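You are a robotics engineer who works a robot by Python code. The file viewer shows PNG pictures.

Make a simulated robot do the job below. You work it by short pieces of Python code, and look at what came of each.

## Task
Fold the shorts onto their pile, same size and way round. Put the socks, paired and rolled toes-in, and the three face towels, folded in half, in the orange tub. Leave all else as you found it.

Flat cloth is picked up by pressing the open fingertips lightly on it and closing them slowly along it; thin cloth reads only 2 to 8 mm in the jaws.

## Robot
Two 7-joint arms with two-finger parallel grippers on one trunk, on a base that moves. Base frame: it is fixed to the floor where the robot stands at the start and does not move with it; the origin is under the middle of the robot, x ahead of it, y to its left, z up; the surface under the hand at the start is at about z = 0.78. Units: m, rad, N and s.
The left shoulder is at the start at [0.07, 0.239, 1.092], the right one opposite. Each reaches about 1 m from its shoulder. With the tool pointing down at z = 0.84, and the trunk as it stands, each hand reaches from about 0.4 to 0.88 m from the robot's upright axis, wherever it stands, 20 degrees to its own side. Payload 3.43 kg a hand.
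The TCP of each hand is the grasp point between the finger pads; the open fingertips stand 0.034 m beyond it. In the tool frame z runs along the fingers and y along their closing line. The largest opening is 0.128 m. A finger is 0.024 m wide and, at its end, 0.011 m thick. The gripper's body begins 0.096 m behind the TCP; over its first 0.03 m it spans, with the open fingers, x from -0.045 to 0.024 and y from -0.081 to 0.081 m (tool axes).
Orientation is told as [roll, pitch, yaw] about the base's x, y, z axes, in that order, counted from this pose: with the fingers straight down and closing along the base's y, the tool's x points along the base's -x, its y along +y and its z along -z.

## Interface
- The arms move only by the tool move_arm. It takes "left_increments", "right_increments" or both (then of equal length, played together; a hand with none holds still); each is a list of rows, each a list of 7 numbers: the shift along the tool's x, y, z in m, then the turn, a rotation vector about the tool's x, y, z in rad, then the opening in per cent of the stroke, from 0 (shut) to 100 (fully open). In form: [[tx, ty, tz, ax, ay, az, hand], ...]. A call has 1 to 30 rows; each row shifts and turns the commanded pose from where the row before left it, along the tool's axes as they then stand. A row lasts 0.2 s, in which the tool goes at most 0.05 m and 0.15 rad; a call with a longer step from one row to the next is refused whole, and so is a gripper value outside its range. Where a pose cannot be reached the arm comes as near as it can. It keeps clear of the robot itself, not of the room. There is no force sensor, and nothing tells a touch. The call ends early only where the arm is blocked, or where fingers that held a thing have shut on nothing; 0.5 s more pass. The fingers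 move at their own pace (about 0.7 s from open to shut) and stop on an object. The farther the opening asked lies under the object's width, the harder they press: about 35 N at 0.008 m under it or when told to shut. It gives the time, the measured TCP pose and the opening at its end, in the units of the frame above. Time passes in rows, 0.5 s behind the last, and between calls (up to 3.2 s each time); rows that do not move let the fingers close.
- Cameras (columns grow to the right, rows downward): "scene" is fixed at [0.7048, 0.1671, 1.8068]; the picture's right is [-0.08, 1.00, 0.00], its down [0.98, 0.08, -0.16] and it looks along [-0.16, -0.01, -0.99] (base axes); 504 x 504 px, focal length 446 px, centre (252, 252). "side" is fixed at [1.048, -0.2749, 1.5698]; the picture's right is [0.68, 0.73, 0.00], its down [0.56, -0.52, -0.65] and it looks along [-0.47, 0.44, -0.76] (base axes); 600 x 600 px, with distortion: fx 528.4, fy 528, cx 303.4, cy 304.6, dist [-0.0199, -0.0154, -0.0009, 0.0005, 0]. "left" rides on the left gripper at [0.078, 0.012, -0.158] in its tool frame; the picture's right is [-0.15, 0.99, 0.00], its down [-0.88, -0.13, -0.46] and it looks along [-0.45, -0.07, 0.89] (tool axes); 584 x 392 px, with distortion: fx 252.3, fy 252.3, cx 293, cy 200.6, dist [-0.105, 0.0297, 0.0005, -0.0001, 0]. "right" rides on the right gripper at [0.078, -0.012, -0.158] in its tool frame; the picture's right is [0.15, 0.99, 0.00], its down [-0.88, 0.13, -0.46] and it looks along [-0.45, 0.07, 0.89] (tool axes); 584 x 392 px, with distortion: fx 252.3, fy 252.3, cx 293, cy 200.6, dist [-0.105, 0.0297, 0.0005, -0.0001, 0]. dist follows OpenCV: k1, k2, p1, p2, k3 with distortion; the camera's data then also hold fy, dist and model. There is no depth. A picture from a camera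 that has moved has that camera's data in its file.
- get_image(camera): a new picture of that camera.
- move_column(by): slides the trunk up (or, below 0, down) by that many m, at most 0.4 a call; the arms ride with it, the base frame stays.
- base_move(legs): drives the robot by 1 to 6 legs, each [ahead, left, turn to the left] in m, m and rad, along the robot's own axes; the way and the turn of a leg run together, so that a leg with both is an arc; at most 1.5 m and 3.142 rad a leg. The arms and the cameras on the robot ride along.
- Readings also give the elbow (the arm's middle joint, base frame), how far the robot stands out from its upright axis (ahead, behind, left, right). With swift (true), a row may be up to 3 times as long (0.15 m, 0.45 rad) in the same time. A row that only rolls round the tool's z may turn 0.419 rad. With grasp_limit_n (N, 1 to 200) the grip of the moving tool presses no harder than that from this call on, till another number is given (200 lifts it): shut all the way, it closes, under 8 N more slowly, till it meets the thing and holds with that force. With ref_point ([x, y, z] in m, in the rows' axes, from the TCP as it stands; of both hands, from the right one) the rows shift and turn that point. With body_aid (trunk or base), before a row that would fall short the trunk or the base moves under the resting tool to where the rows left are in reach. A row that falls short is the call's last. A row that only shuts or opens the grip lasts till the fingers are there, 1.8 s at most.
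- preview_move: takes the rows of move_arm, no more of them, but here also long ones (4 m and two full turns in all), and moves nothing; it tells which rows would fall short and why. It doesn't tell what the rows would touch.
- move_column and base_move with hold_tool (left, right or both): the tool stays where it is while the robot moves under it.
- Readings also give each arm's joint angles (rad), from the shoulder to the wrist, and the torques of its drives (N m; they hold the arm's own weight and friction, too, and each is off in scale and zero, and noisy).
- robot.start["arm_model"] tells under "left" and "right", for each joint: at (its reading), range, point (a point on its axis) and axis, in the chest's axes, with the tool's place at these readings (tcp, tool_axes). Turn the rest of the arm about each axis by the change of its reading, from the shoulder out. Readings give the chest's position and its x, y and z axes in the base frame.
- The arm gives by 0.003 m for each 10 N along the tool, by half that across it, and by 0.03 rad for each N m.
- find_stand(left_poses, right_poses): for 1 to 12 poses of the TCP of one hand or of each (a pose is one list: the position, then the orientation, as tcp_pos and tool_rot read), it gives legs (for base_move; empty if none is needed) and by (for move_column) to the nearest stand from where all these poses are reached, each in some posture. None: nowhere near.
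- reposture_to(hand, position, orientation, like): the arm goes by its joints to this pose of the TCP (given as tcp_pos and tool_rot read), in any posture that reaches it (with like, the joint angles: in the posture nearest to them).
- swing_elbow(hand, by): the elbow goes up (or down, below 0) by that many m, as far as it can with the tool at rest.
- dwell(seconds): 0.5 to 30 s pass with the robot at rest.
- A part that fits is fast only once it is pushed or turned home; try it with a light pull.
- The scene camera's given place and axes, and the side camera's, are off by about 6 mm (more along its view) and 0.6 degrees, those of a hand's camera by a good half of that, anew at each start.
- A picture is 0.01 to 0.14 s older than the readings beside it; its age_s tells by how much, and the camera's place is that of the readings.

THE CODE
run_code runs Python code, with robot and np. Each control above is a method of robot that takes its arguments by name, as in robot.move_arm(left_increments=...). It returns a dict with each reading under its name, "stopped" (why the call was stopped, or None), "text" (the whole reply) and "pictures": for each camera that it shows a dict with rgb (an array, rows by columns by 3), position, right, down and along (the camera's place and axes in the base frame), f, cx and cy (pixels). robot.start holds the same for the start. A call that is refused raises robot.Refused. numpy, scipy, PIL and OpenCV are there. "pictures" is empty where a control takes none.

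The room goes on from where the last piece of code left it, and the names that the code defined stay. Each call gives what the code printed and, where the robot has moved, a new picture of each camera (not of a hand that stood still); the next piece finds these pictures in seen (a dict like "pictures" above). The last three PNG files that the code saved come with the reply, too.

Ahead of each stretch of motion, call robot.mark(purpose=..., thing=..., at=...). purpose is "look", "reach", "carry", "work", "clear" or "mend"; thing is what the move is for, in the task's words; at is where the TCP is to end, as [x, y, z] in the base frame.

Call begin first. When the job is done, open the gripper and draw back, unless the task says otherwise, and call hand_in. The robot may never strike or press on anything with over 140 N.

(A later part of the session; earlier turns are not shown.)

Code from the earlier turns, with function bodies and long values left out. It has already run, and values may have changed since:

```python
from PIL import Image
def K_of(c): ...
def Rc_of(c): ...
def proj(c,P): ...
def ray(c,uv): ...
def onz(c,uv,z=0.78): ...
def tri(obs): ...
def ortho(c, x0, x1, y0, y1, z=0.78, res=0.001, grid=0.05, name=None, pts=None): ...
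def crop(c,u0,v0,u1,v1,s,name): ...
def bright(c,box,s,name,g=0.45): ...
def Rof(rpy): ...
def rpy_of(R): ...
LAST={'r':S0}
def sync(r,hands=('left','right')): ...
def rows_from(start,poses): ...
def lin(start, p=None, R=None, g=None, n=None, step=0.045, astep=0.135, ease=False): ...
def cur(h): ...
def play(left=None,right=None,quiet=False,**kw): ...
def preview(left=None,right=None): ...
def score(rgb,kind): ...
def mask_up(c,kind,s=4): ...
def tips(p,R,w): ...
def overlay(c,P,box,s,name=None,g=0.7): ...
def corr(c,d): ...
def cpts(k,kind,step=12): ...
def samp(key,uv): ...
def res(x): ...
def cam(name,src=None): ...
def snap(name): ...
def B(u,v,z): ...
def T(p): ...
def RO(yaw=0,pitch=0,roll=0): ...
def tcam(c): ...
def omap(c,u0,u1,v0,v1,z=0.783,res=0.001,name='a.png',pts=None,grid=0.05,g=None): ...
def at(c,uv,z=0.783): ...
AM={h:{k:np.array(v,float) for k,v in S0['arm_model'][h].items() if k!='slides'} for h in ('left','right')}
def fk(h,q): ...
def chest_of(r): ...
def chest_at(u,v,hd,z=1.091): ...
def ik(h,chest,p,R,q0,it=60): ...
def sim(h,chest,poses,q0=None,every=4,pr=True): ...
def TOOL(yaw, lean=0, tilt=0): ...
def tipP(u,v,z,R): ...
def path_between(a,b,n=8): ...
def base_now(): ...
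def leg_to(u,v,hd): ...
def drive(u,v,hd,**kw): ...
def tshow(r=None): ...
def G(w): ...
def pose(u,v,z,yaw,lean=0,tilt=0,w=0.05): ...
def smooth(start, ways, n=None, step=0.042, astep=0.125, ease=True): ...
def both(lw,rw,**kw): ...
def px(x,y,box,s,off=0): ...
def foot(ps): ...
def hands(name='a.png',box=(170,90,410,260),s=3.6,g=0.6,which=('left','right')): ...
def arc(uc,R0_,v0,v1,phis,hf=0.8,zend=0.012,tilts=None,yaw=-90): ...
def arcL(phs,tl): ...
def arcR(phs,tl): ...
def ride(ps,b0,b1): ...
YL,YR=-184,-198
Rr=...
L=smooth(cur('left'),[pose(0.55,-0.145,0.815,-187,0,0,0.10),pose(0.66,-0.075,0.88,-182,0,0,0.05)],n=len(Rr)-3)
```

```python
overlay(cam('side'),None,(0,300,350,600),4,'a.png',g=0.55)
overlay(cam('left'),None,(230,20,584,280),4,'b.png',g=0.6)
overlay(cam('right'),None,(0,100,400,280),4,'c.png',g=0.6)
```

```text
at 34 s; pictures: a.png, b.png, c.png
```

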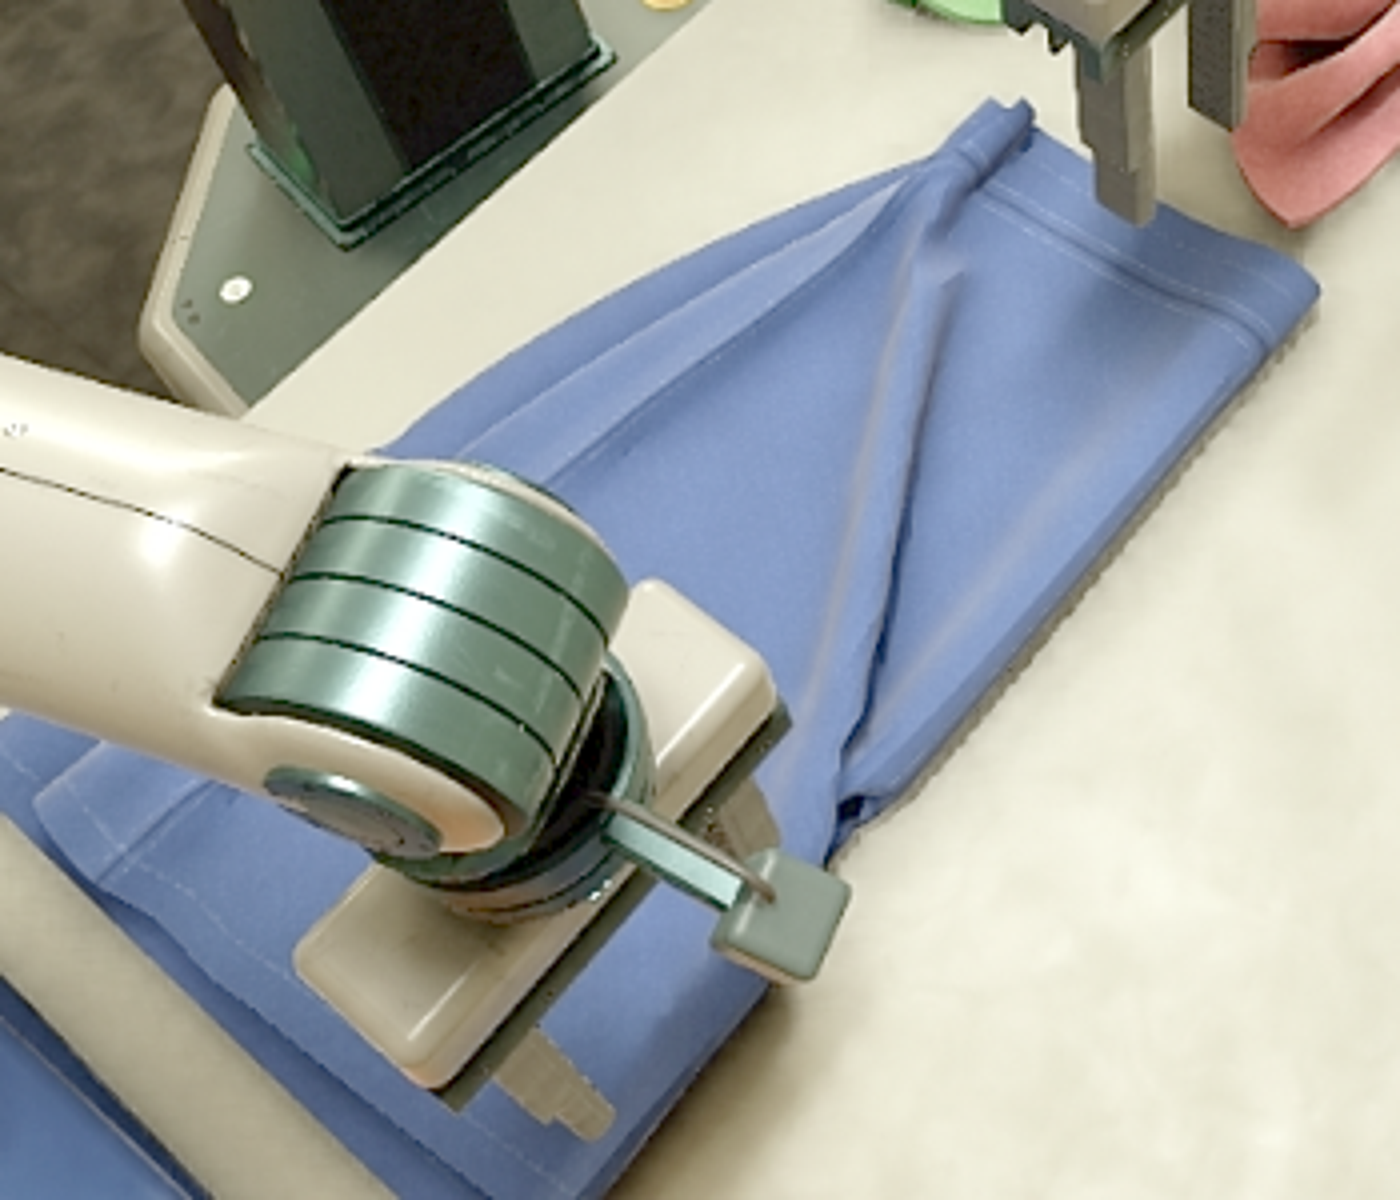

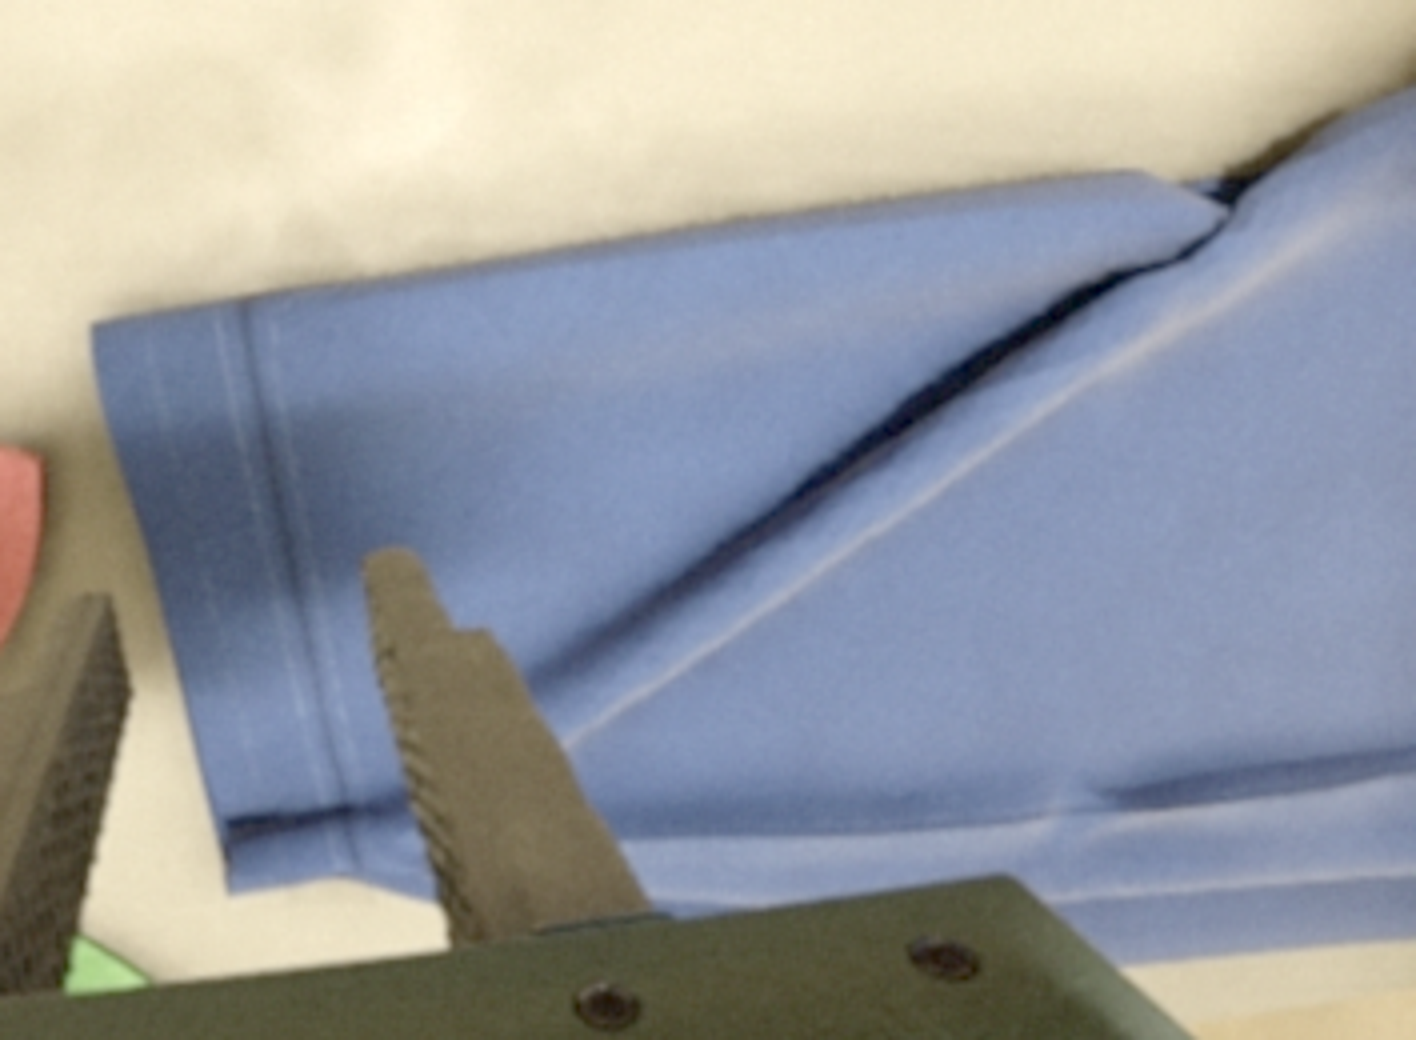

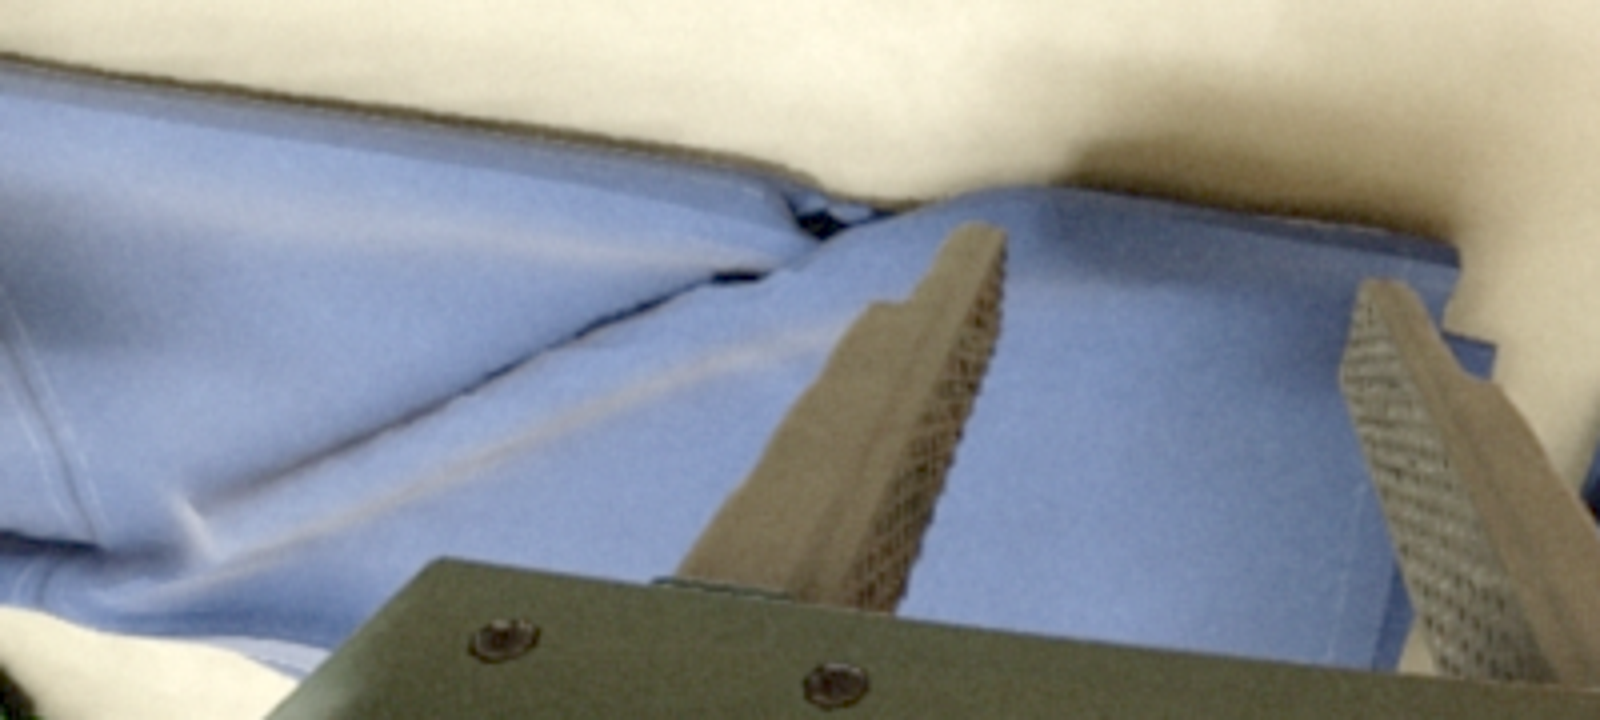

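```python
cs,cd,cl,cr=cam('scene'),cam('side'),cam('left'),cam('right')
def pix(c,u,v,z=0.783): return proj(c,B(u,v,z))[0]
ims=[overlay(cs,None,(0,200,70,270),10,g=0.55),overlay(cd,None,(0,470,70,540),10,g=0.55)]
Image.fromarray(np.hstack(ims)).save('a.png')
for z in (0.785,0.79,0.795,0.80,0.805):
    print(z,at(cd,px(35,803,(0,300),4),z),at(cs,pix(cs,0.4495,-0.516),z),'| crease',at(cd,px(105,890,(0,300),4),z),at(cs,pix(cs,0.497,-0.522),z))
omap(cd,0.35,0.8,-0.6,0.05,res=0.0006,name='b.png',g=0.6,z=0.787)
omap(cl,0.35,0.8,-0.6,0.05,res=0.0006,name='c.png',g=0.6,z=0.787)
```

```text
0.785 [[ 0.4484 -0.5109  0.785 ]] [[ 0.45   -0.5149  0.785 ]] | crease [[ 0.4969 -0.5152  0.785 ]] [[ 0.4974 -0.5209  0.785 ]]
0.79 [[ 0.4517 -0.5108  0.79  ]] [[ 0.4514 -0.5123  0.79  ]] | crease [[ 0.4999 -0.515   0.79  ]] [[ 0.4986 -0.5182  0.79  ]]
0.795 [[ 0.4551 -0.5106  0.795 ]] [[ 0.4528 -0.5096  0.795 ]] | crease [[ 0.5029 -0.5148  0.795 ]] [[ 0.4997 -0.5156  0.795 ]]
0.8 [[ 0.4584 -0.5105  0.8   ]] [[ 0.4541 -0.507   0.8   ]] | crease [[ 0.5059 -0.5147  0.8   ]] [[ 0.5008 -0.5129  0.8   ]]
0.805 [[ 0.4617 -0.5103  0.805 ]] [[ 0.4555 -0.5043  0.805 ]] | crease [[ 0.509  -0.5145  0.805 ]] [[ 0.5019 -0.5102  0.805 ]]
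at 34 s; pictures: a.png, b.png, c.png
```

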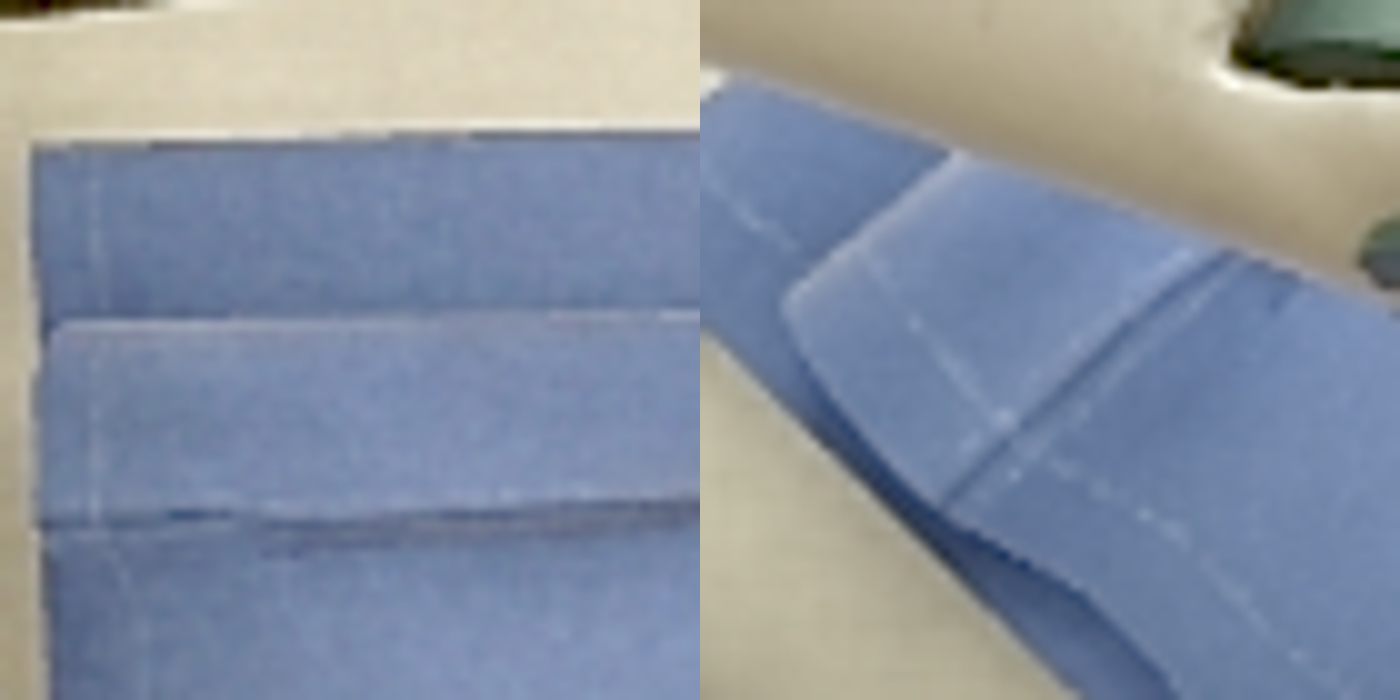

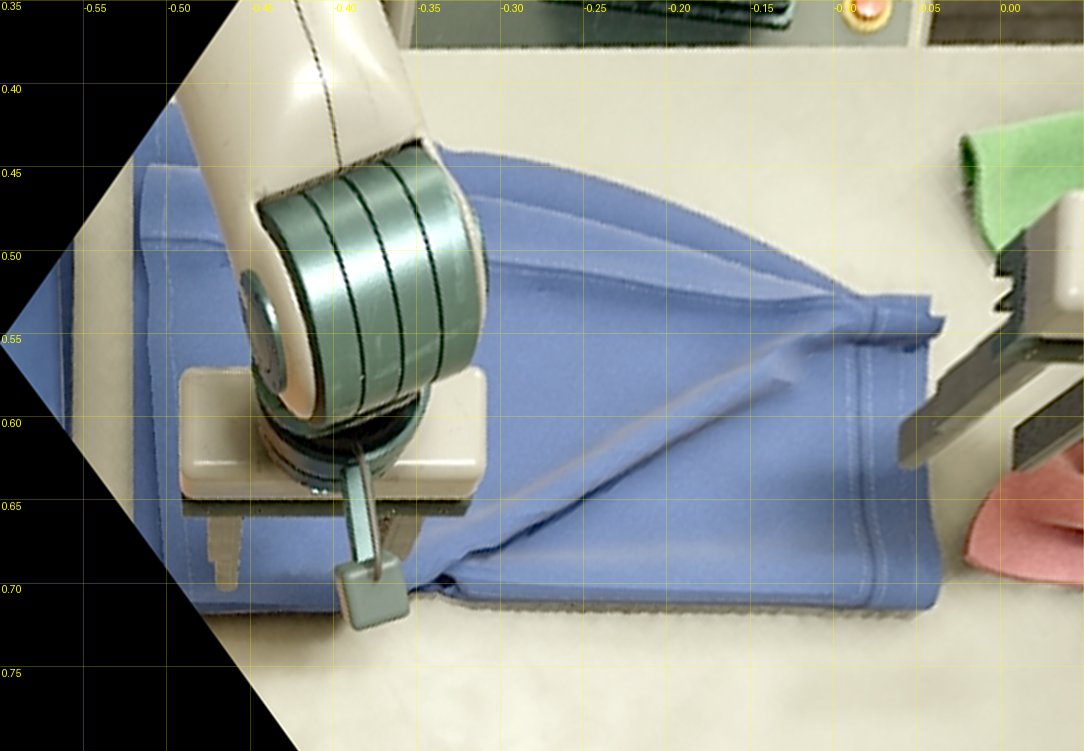

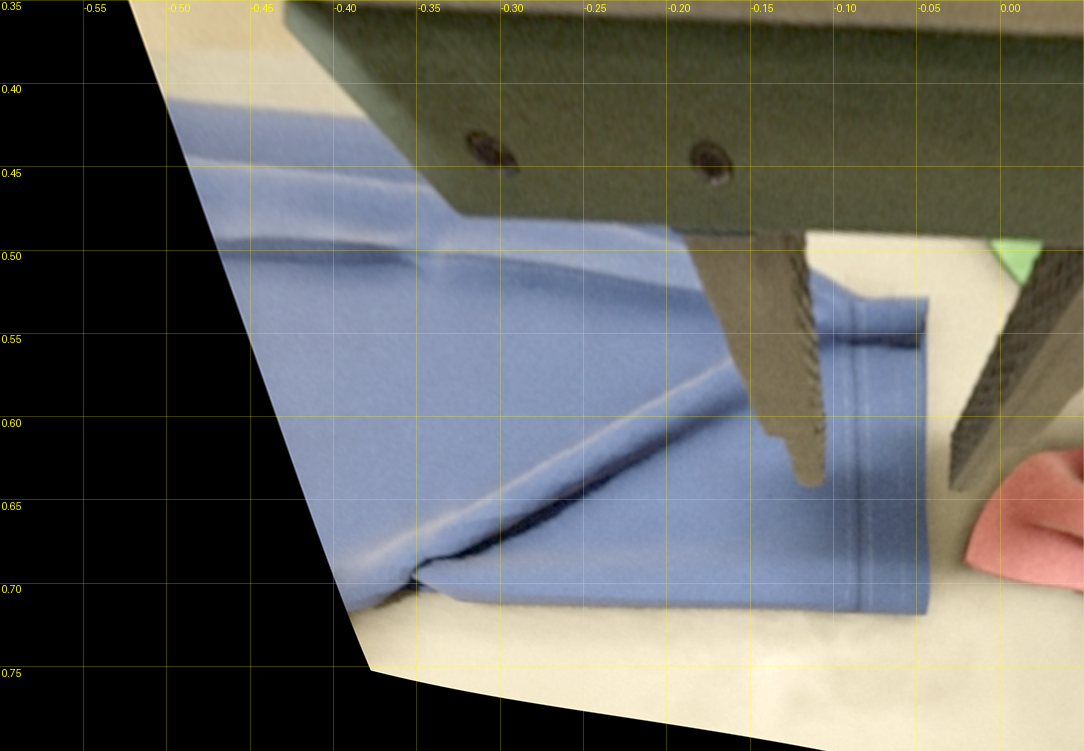

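```python
robot.mark(purpose='mend',thing='the shorts (stroke the top leg back into line)',at=list(map(float,B(0.58,-0.43,0.822))))
Rr=smooth(cur('right'),[pose(0.69,-0.428,0.81,-180,0,0,0.09),pose(0.675,-0.43,0.7872,-180,0,0,0.095)],step=0.03)
Rr+=lin(Rr[-1],*pose(0.615,-0.43,0.7872,-180,0,0,0.095),n=4)
r=play(None,Rr)
omap(snap('scene'),0.35,0.8,-0.6,0.05,res=0.0006,name='a.png',g=0.7)
```

```text
t 36.1 stopped None base [-4.000e-03 -2.300e-02 -7.417e+00] chest z 1.0911
  left tip [ 0.6604 -0.0753  0.879 ] ylt [1.78e+02 1.00e-01 0.00e+00] w 0.049 err mm [ 0.4 -0.3 -1. ] q [ 1.81  0.26 -1.79  1.41  1.82 -1.45 -1.94] elb [0.52 0.23 1.18] tq [26.3, 0.98, 9.52, -2.94]
  right tip [ 0.6166 -0.4303  0.786 ] ylt [-179.9   -0.2    0. ] w 0.0954 err mm [ 1.5 -0.3 -1.2] q [ 1.73  0.79 -1.91  1.55 -1.46  1.34  0.61] elb [ 0.32 -0.59  1.13] tq [23.25, -1.09, 6.66, -0.9]
at 36 s; pictures: scene, right, side, a.png
```

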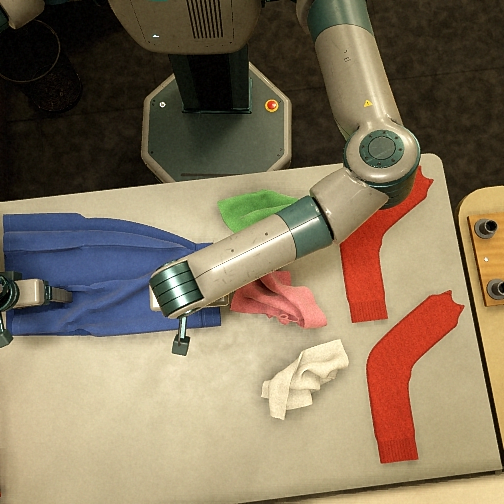

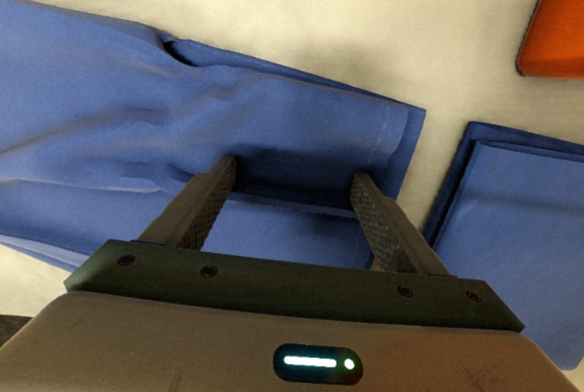

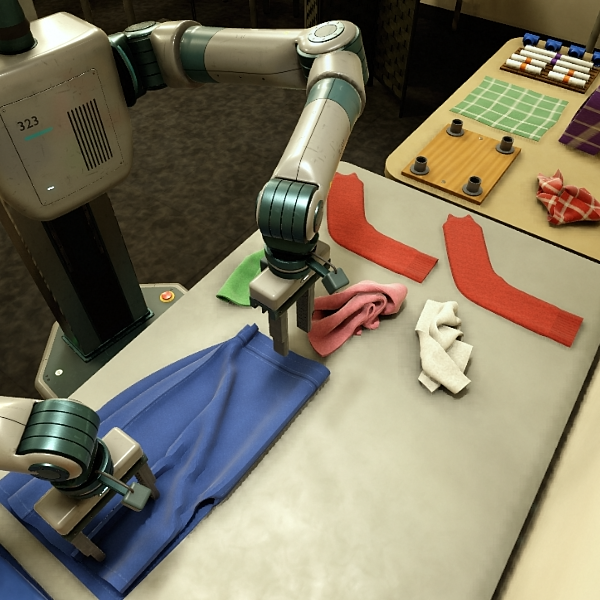

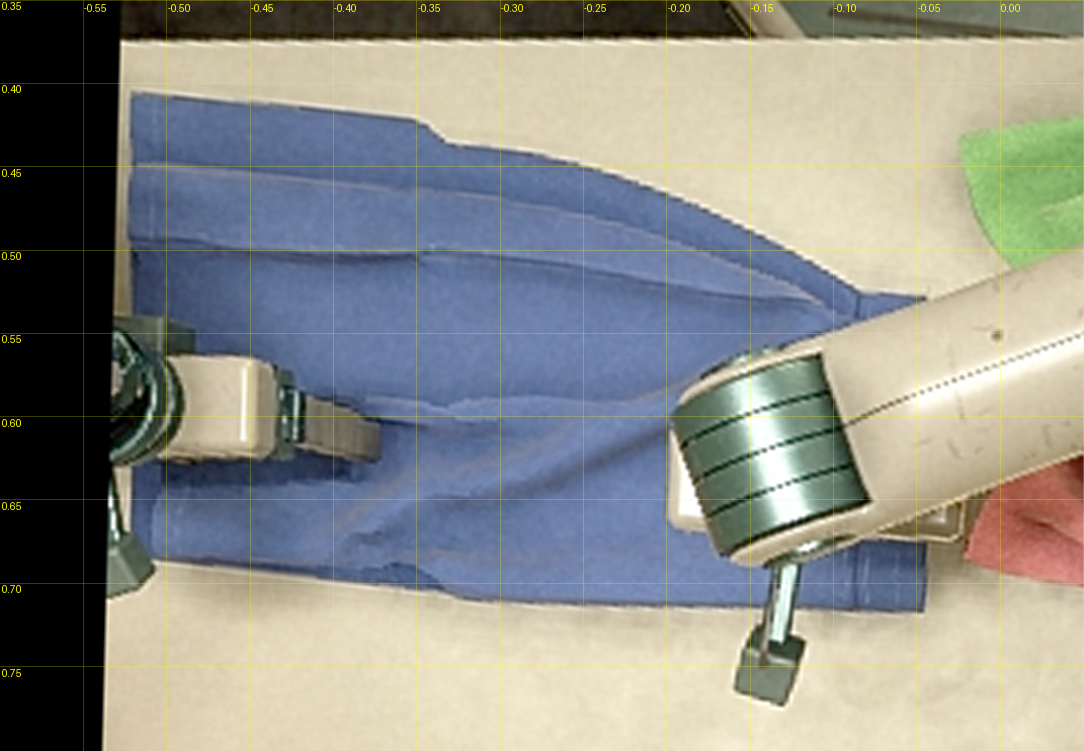

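```python
Rr=smooth(cur('right'),[pose(0.612,-0.43,0.812,-180,0,0,0.10),pose(0.55,-0.415,0.815,-182,0,0,0.115),pose(0.527,-0.412,0.7872,-183,0,0,0.12)],step=0.03)
Rr+=lin(Rr[-1],*pose(0.460,-0.405,0.7872,-183,0,0,0.12),n=4)
r=play(None,Rr)
omap(snap('scene'),0.35,0.8,-0.6,0.05,res=0.0006,name='a.png',g=0.7)
```

```text
t 38.4 stopped None base [-4.000e-03 -2.300e-02 -7.417e+00] chest z 1.0909
  left tip [ 0.6605 -0.0752  0.8792] ylt [1.78e+02 1.00e-01 0.00e+00] w 0.049 err mm [ 0.6 -0.2 -0.8] q [ 1.81  0.26 -1.79  1.41  1.82 -1.45 -1.94] elb [0.52 0.23 1.18] tq [26.15, 0.62, 9.58, -2.97]
  right tip [ 0.4616 -0.4057  0.7863] ylt [ 1.771e+02 -2.000e-01  1.000e-01] w 0.1184 err mm [ 1.5 -0.6 -0.9] q [ 1.79  1.03 -1.96  2.12 -1.58  1.35  0.99] elb [ 0.24 -0.65  1.13] tq [17.08, -2.24, 6.37, 0.08]
at 38 s; pictures: scene, right, side, a.png
```

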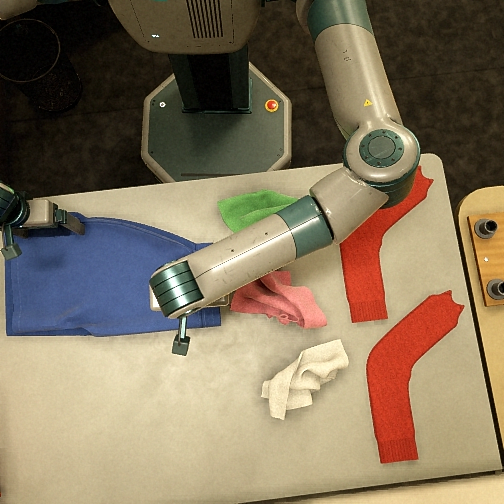

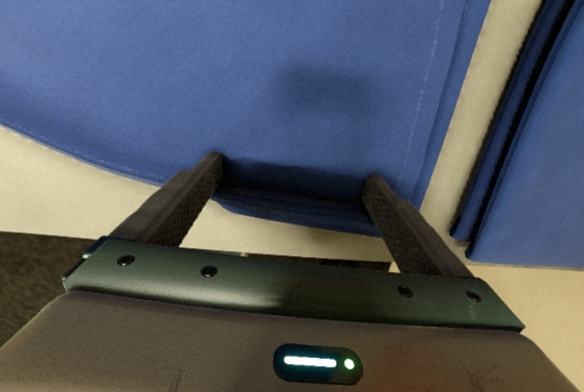

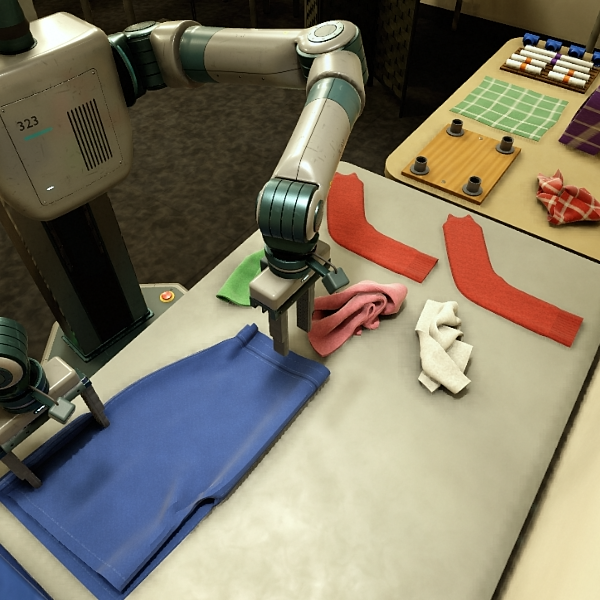

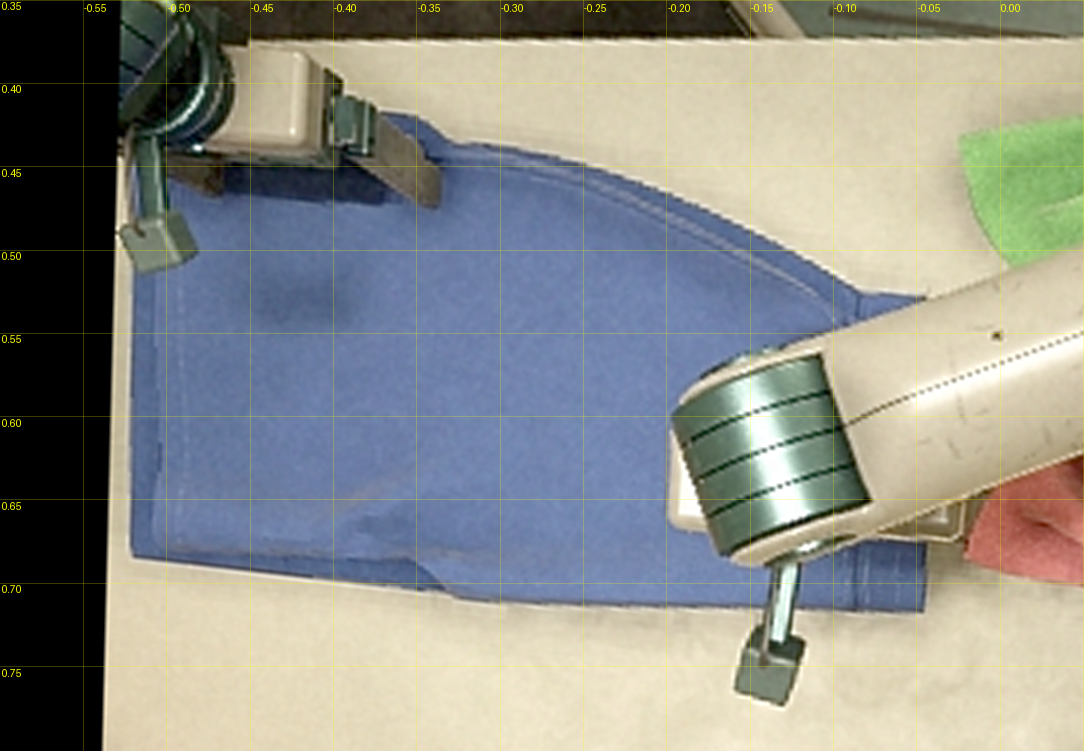

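```python
print('z axis for yaw -180 lean 20:',T(TOOL(-180,20,0)[:,2]),' tilt 10:',T(TOOL(-180,0,10)[:,2]))
print('z axis for yaw -90 lean 20:',T(TOOL(-90,20,0)[:,2]))
def chain(h,ch,ways,q0,label=''):
    p0,Rs,_,_=fk(h,q0); st=(ch[0]+ch[1]@p0,ch[1]@Rs,50); q=q0
    for w in ways:
        tr=lin(st,*w,n=8); q,worst=sim(h,ch,tr,q0=q,pr=False); q,e,pts=ik(h,ch,w[0],w[1],q); st=w
        print('  ',label,h,T(w[0]).round(2),'err',round(e,4),q.round(2),'elb',pts[3].round(2),'wr',pts[5].round(2))
    return q
for b in [(0.08,-0.17,-22)]:
    ch=chest_at(*b); print(b)
    ql=chain('left',ch,[pose(0.69,-0.067,0.783,-180,20,6),pose(0.69,-0.01,0.84,-180,20,6),pose(0.69,-0.26,1.0,-180,20,15),pose(0.69,-0.48,0.80,-180,20,40),pose(0.68,-0.28,0.785,-180,0,6),pose(0.68,-0.35,1.08,-170,0,0),pose(0.66,-0.60,1.08,-90,10,0),pose(0.45,-0.60,0.82,-90,10,0)],np.array(LAST['r']['left_joint angles']))
    qr=chain('right',ch,[pose(0.56,-0.067,0.783,-180,0,6),pose(0.56,-0.01,0.84,-180,0,6),pose(0.56,-0.26,1.0,-180,0,15),pose(0.56,-0.48,0.80,-180,0,40),pose(0.47,-0.28,0.785,-180,0,6),pose(0.47,-0.35,1.08,-170,0,0),pose(0.66,-0.81,1.08,-90,10,0),pose(0.45,-0.81,0.82,-90,10,0)],np.array(LAST['r']['right_joint angles']))
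```

```text
z axis for yaw -180 lean 20: [-3.42020143e-01 -4.07822435e-17 -9.39692621e-01]  tilt 10: [ 2.18339165e-17 -1.73648178e-01 -9.84807753e-01]
z axis for yaw -90 lean 20: [ 8.84560909e-17 -3.42020143e-01 -9.39692621e-01]
(0.08, -0.17, -22)
    left [ 0.7  -0.06  0.81] err 0.0 [ 1.66  0.99 -1.86  1.73  1.95 -1.42 -2.07] elb [0.61 0.24 1.11] wr [ 0.78 -0.04  1.04]
    left [ 0.7  -0.01  0.87] err 0.0001 [ 1.76  1.11 -1.84  1.76  1.99 -1.56 -2.13] elb [0.58 0.29 1.13] wr [0.78 0.02 1.09]
    left [ 0.7  -0.25  1.03] err 0.0 [ 1.9   0.66 -1.69  1.53  2.23 -1.52 -1.84] elb [0.64 0.12 1.2 ] wr [ 0.78 -0.19  1.25]
    left [ 0.7  -0.46  0.82] err 0.0 [ 1.46  0.43 -1.67  1.42  2.05 -0.82 -1.89] elb [0.67 0.01 1.05] wr [ 0.76 -0.31  0.99]
    left [ 0.68 -0.28  0.82] err 0.0 [ 1.81  0.54 -2.02  1.83  1.69 -1.1  -1.53] elb [0.66 0.06 1.17] wr [ 0.68 -0.25  1.05]
    left [ 0.68 -0.35  1.11] err 0.0 [ 2.16  0.29 -1.84  1.38  2.14 -1.61 -1.56] elb [ 0.6  -0.02  1.32] wr [ 0.68 -0.35  1.35]
    left [ 0.66 -0.59  1.11] err 0.0003 [ 2.07 -0.33 -1.99  0.49  2.36 -1.58 -0.41] elb [ 0.51 -0.26  1.27] wr [ 0.66 -0.55  1.35]
    left [ 0.45 -0.59  0.85] err 0.0 [ 2.07 -0.36 -2.16  1.47  2.19 -0.78  0.3 ] elb [ 0.5  -0.27  1.26] wr [ 0.45 -0.55  1.09]
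    right [ 0.56 -0.06  0.82] err 0.0374 [ 1.58 -0.38 -1.71  1.42 -1.53  1.54  1.49] elb [ 0.48 -0.38  1.01] wr [ 0.57 -0.06  1.05]
    right [ 0.56 -0.01  0.87] err 0.1264 [ 1.66 -0.38 -1.63  1.33 -1.46  1.58  1.59] elb [ 0.48 -0.39  1.04] wr [ 0.6  -0.08  1.11]
    right [ 0.56 -0.25  1.03] err 0.0 [ 1.97 -0.07 -1.55  1.63 -1.24  1.8   1.31] elb [ 0.45 -0.51  1.26] wr [ 0.56 -0.19  1.26]
    right [ 0.56 -0.46  0.83] err 0.0 [ 1.75  0.09 -2.03  1.84 -1.67  1.78  1.33] elb [ 0.45 -0.59  1.16] wr [ 0.56 -0.31  1.01]
    right [ 0.47 -0.28  0.82] err 0.0 [ 1.63  0.08 -1.74  2.1  -1.59  1.5   1.62] elb [ 0.46 -0.58  1.11] wr [ 0.47 -0.25  1.05]
    right [ 0.47 -0.35  1.11] err 0.0 [ 1.99  0.33 -1.32  1.95 -1.04  1.76  1.16] elb [ 0.37 -0.66  1.27] wr [ 0.47 -0.35  1.35]
    right [ 0.66 -0.8   1.11] err 0.0 [ 1.93  0.45 -1.6   0.74 -1.62  1.88 -1.71] elb [ 0.35 -0.71  1.23] wr [ 0.66 -0.76  1.35]
    right [ 0.45 -0.8   0.85] err 0.0 [ 1.62  1.11 -1.66  1.84 -1.72  1.59 -1.23] elb [ 0.12 -0.84  1.1 ] wr [ 0.45 -0.76  1.09]
at 38 s; pictures: none, as the robot has not moved
```

```python
def cost(h,ch,ways,q0,n=4):
    p0,Rs,_,_=fk(h,q0); st=(ch[0]+ch[1]@p0,ch[1]@Rs,50); q=q0; worst=0; vmin=9; marg=9
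    lo,hi=AM[h]['range'].T
    for j,w in enumerate(ways):
        for ps in lin(st,*w,n=n):
            q,e,pts=ik(h,ch,ps[0],ps[1],q,it=25)
            if j>0: worst=max(worst,e); vmin=min(vmin,pts[3][1]); marg=min(marg,(q-lo).min(),(hi-q).min())
        st=w
    return worst,vmin,marg
WL=[pose(0.69,-0.067,0.783,-180,16,6),pose(0.69,-0.02,0.84,-180,16,6),pose(0.69,-0.26,1.0,-180,16,15),pose(0.69,-0.48,0.80,-180,16,40),pose(0.68,-0.28,0.785,-180,0,6)]
WR=[pose(0.56,-0.067,0.783,-180,0,6),pose(0.56,-0.02,0.84,-180,0,6),pose(0.56,-0.26,1.0,-180,0,15),pose(0.56,-0.48,0.80,-180,0,40),pose(0.47,-0.28,0.785,-180,0,6)]
ql0=np.array(LAST['r']['left_joint angles']); qr0=np.array(LAST['r']['right_joint angles'])
for b in [(-0.004,-0.023,-7.4),(0.08,-0.02,-7),(0.1,-0.08,-5),(0.1,-0.12,0),(0.12,-0.1,-8),(0.12,-0.05,-12),(0.12,-0.15,0)]:
    ch=chest_at(*b); print(b,np.round(cost('left',ch,WL,ql0),3),np.round(cost('right',ch,WR,qr0),3))
```

```text
(-0.004, -0.023, -7.4) [ 0.057 -0.033  0.02 ] [ 0.    -0.558  0.249]
(0.08, -0.02, -7) [ 0.015 -0.026  0.02 ] [ 0.    -0.58   0.111]
(0.1, -0.08, -5) [ 0.    -0.009  0.178] [ 0.    -0.602  0.05 ]
(0.1, -0.12, 0) [ 0.    -0.015  0.158] [ 0.    -0.612  0.02 ]
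(0.12, -0.1, -8) [0.    0.011 0.343] [ 0.    -0.607  0.047]
(0.12, -0.05, -12) [0.    0.012 0.31 ] [ 0.    -0.593  0.066]
(0.12, -0.15, 0) [0.    0.001 0.27 ] [ 0.006 -0.615  0.02 ]
at 38 s; pictures: none, as the robot has not moved
```

```python
robot.mark(purpose='reach',thing='the waistband of the shorts',at=list(map(float,B(0.56,-0.067,0.82))))
b0=base_now(); b1=(0.11,-0.05,-10)
hl=ride(pose(0.69,-0.072,0.86,-180,16,5,0.052),b1,b0); hr=ride(pose(0.555,-0.072,0.86,-180,0,5,0.052),b1,b0)
print(T(hl[0]),T(hr[0]))
Rr=smooth(cur('right'),[pose(0.46,-0.40,0.82,-183,0,0,0.11),pose(0.445,-0.25,0.875,-180,0,2,0.08),hr])
L=smooth(cur('left'),[hl],n=len(Rr)-4)
preview(L,Rr)
r=play(L,Rr,quiet=True)
r=drive(*b1); tshow()
```

```text
[ 0.58538235 -0.01497491  0.89255853] [ 0.44119295 -0.02147861  0.89387062]
every row is in reach
base [ 0.112 -0.047 -9.652] stopped None
t 44.0 stopped None base [ 0.112 -0.047 -9.652] chest z 1.0914
  left tip [ 0.691  -0.0714  0.8583] ylt [-180.    16.2    5.2] w 0.052 err mm [0. 0. 0.] q [ 1.74  0.46 -1.75  1.61  2.01 -1.46 -1.86] elb [0.64 0.27 1.15] tq [25.79, 0.31, 10.42, -1.22]
  right tip [ 0.5568 -0.0717  0.8577] ylt [179.9   0.2   5. ] w 0.0534 err mm [0. 0. 0.] q [ 1.88  0.1  -1.78  1.98 -1.34  1.37  1.65] elb [ 0.55 -0.37  1.22] tq [22.87, 2.88, 6.65, -1.2]
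at 44 s; pictures: scene, right, left, side
```

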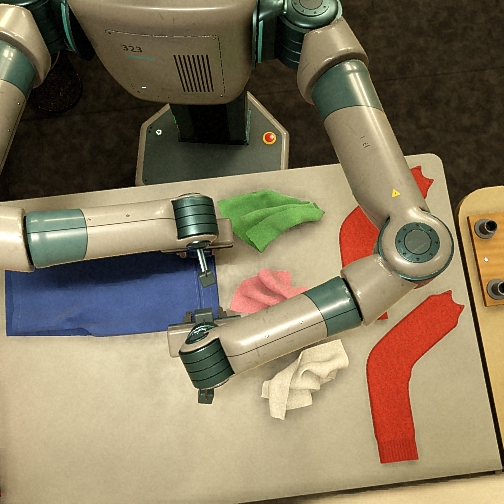

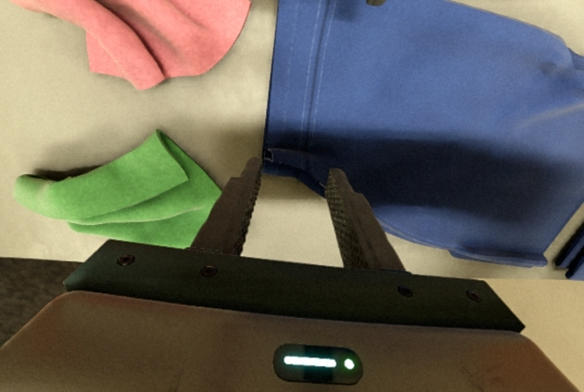

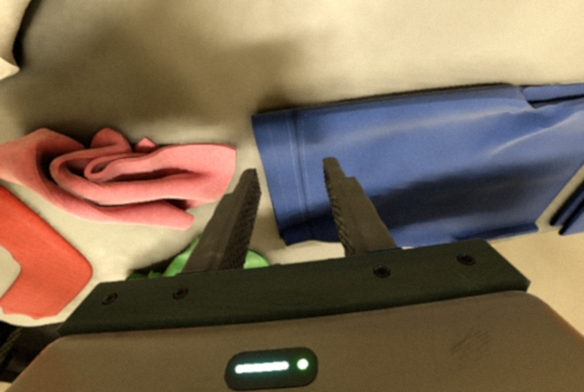

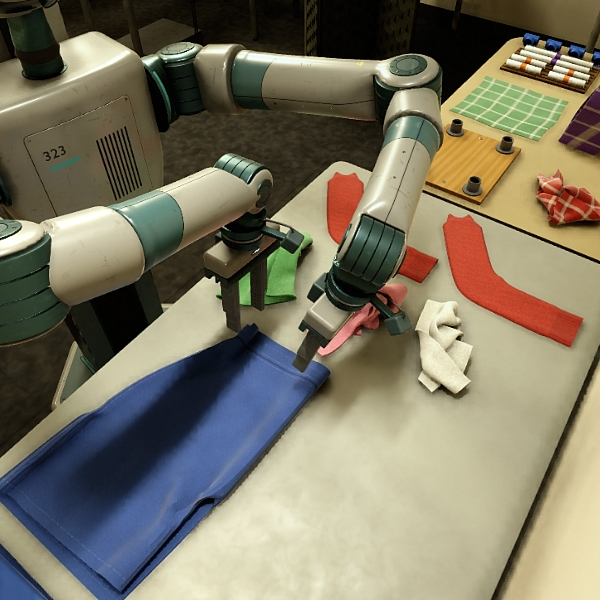

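```python
lt=pose(0.685,-0.068,0.781,-180,16,6,0.052); rt=pose(0.56,-0.066,0.781,-180,0,6,0.052)
omap(cam('right'),0.48,0.66,-0.2,0.02,res=0.00025,name='a.png',pts=foot(rt),grid=0.02,g=0.5,z=0.785)
omap(cam('left'),0.58,0.76,-0.2,0.02,res=0.00025,name='b.png',pts=foot(lt),grid=0.02,g=0.5,z=0.785)
overlay(cam('side'),None,(200,300,350,410),8,'c.png',g=0.55)
```

```text
at 44 s; pictures: a.png, b.png, c.png
```

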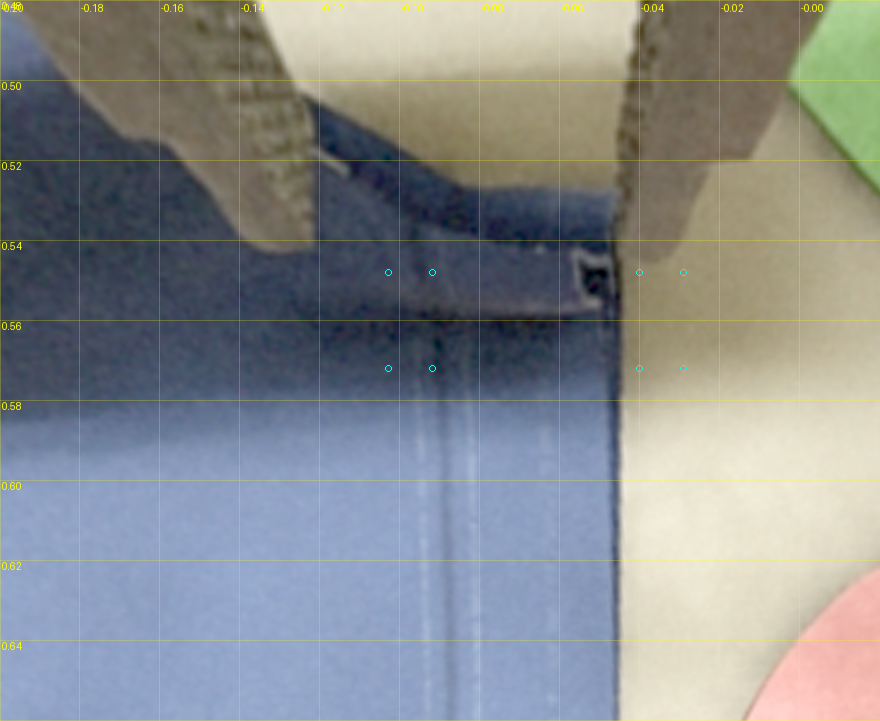

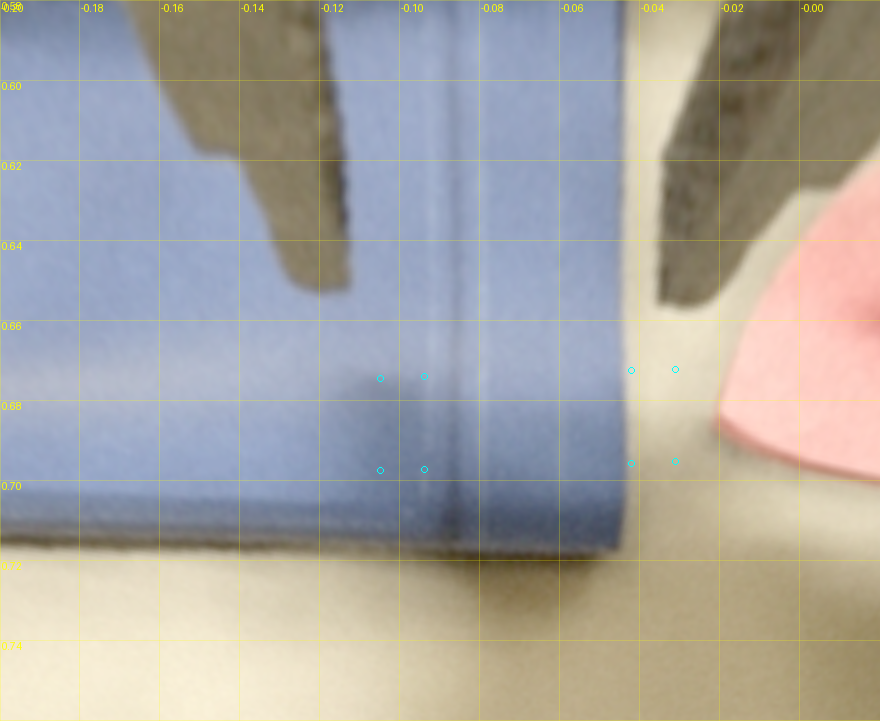

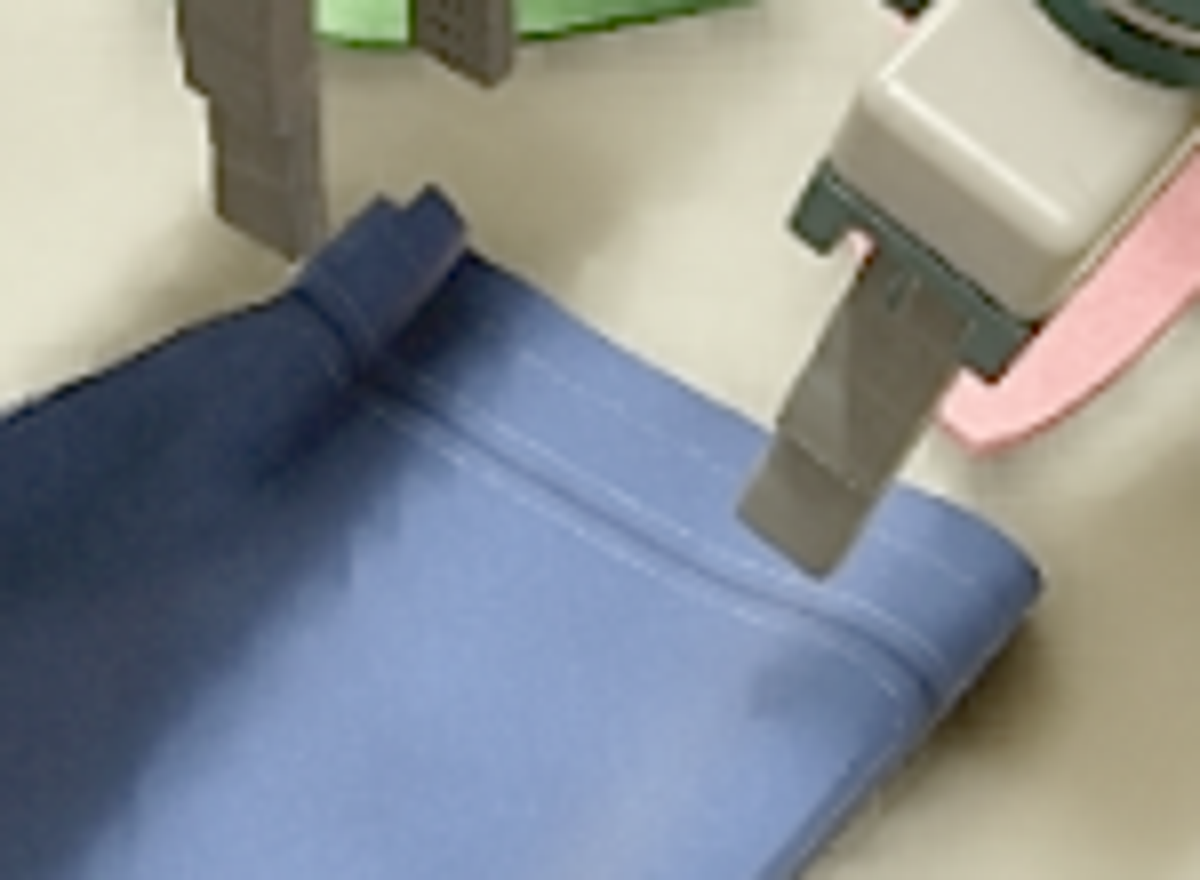

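```python
def lp(z,v=-0.065,tl=4.2,w=0.052): return pose(0.688,v,z,-180,19,tl,w)
def rp(z,v=-0.066,tl=4.2,w=0.052): return pose(0.574,v,z,-180,0,tl,w)
L=[lp(z) for z in (0.84,0.815,0.798,0.788,0.7845)]; Rr=[rp(z) for z in (0.836,0.811,0.794,0.784,0.7805)]
preview(L,Rr)
r=play(L,Rr)
hands()
```

```text
every row is in reach
t 45.3 stopped None base [ 0.112 -0.046 -9.652] chest z 1.0906
  left tip [ 0.6871 -0.0647  0.7873] ylt [179.7  18.8   4.4] w 0.0519 err mm [-1.   0.4  2.8] q [ 1.63  0.45 -1.79  1.57  1.96 -1.41 -1.92] elb [0.64 0.26 1.11] tq [23.63, 0.66, 9.19, -1.2]
  right tip [ 0.5733 -0.0658  0.7834] ylt [179.9  -0.    4.5] w 0.0533 err mm [-0.7  0.4  2.9] q [ 1.77  0.07 -1.88  1.92 -1.48  1.31  1.65] elb [ 0.56 -0.37  1.16] tq [20.54, 1.67, 5.01, -0.88]
at 45 s; pictures: scene, right, left, side, a.png
```

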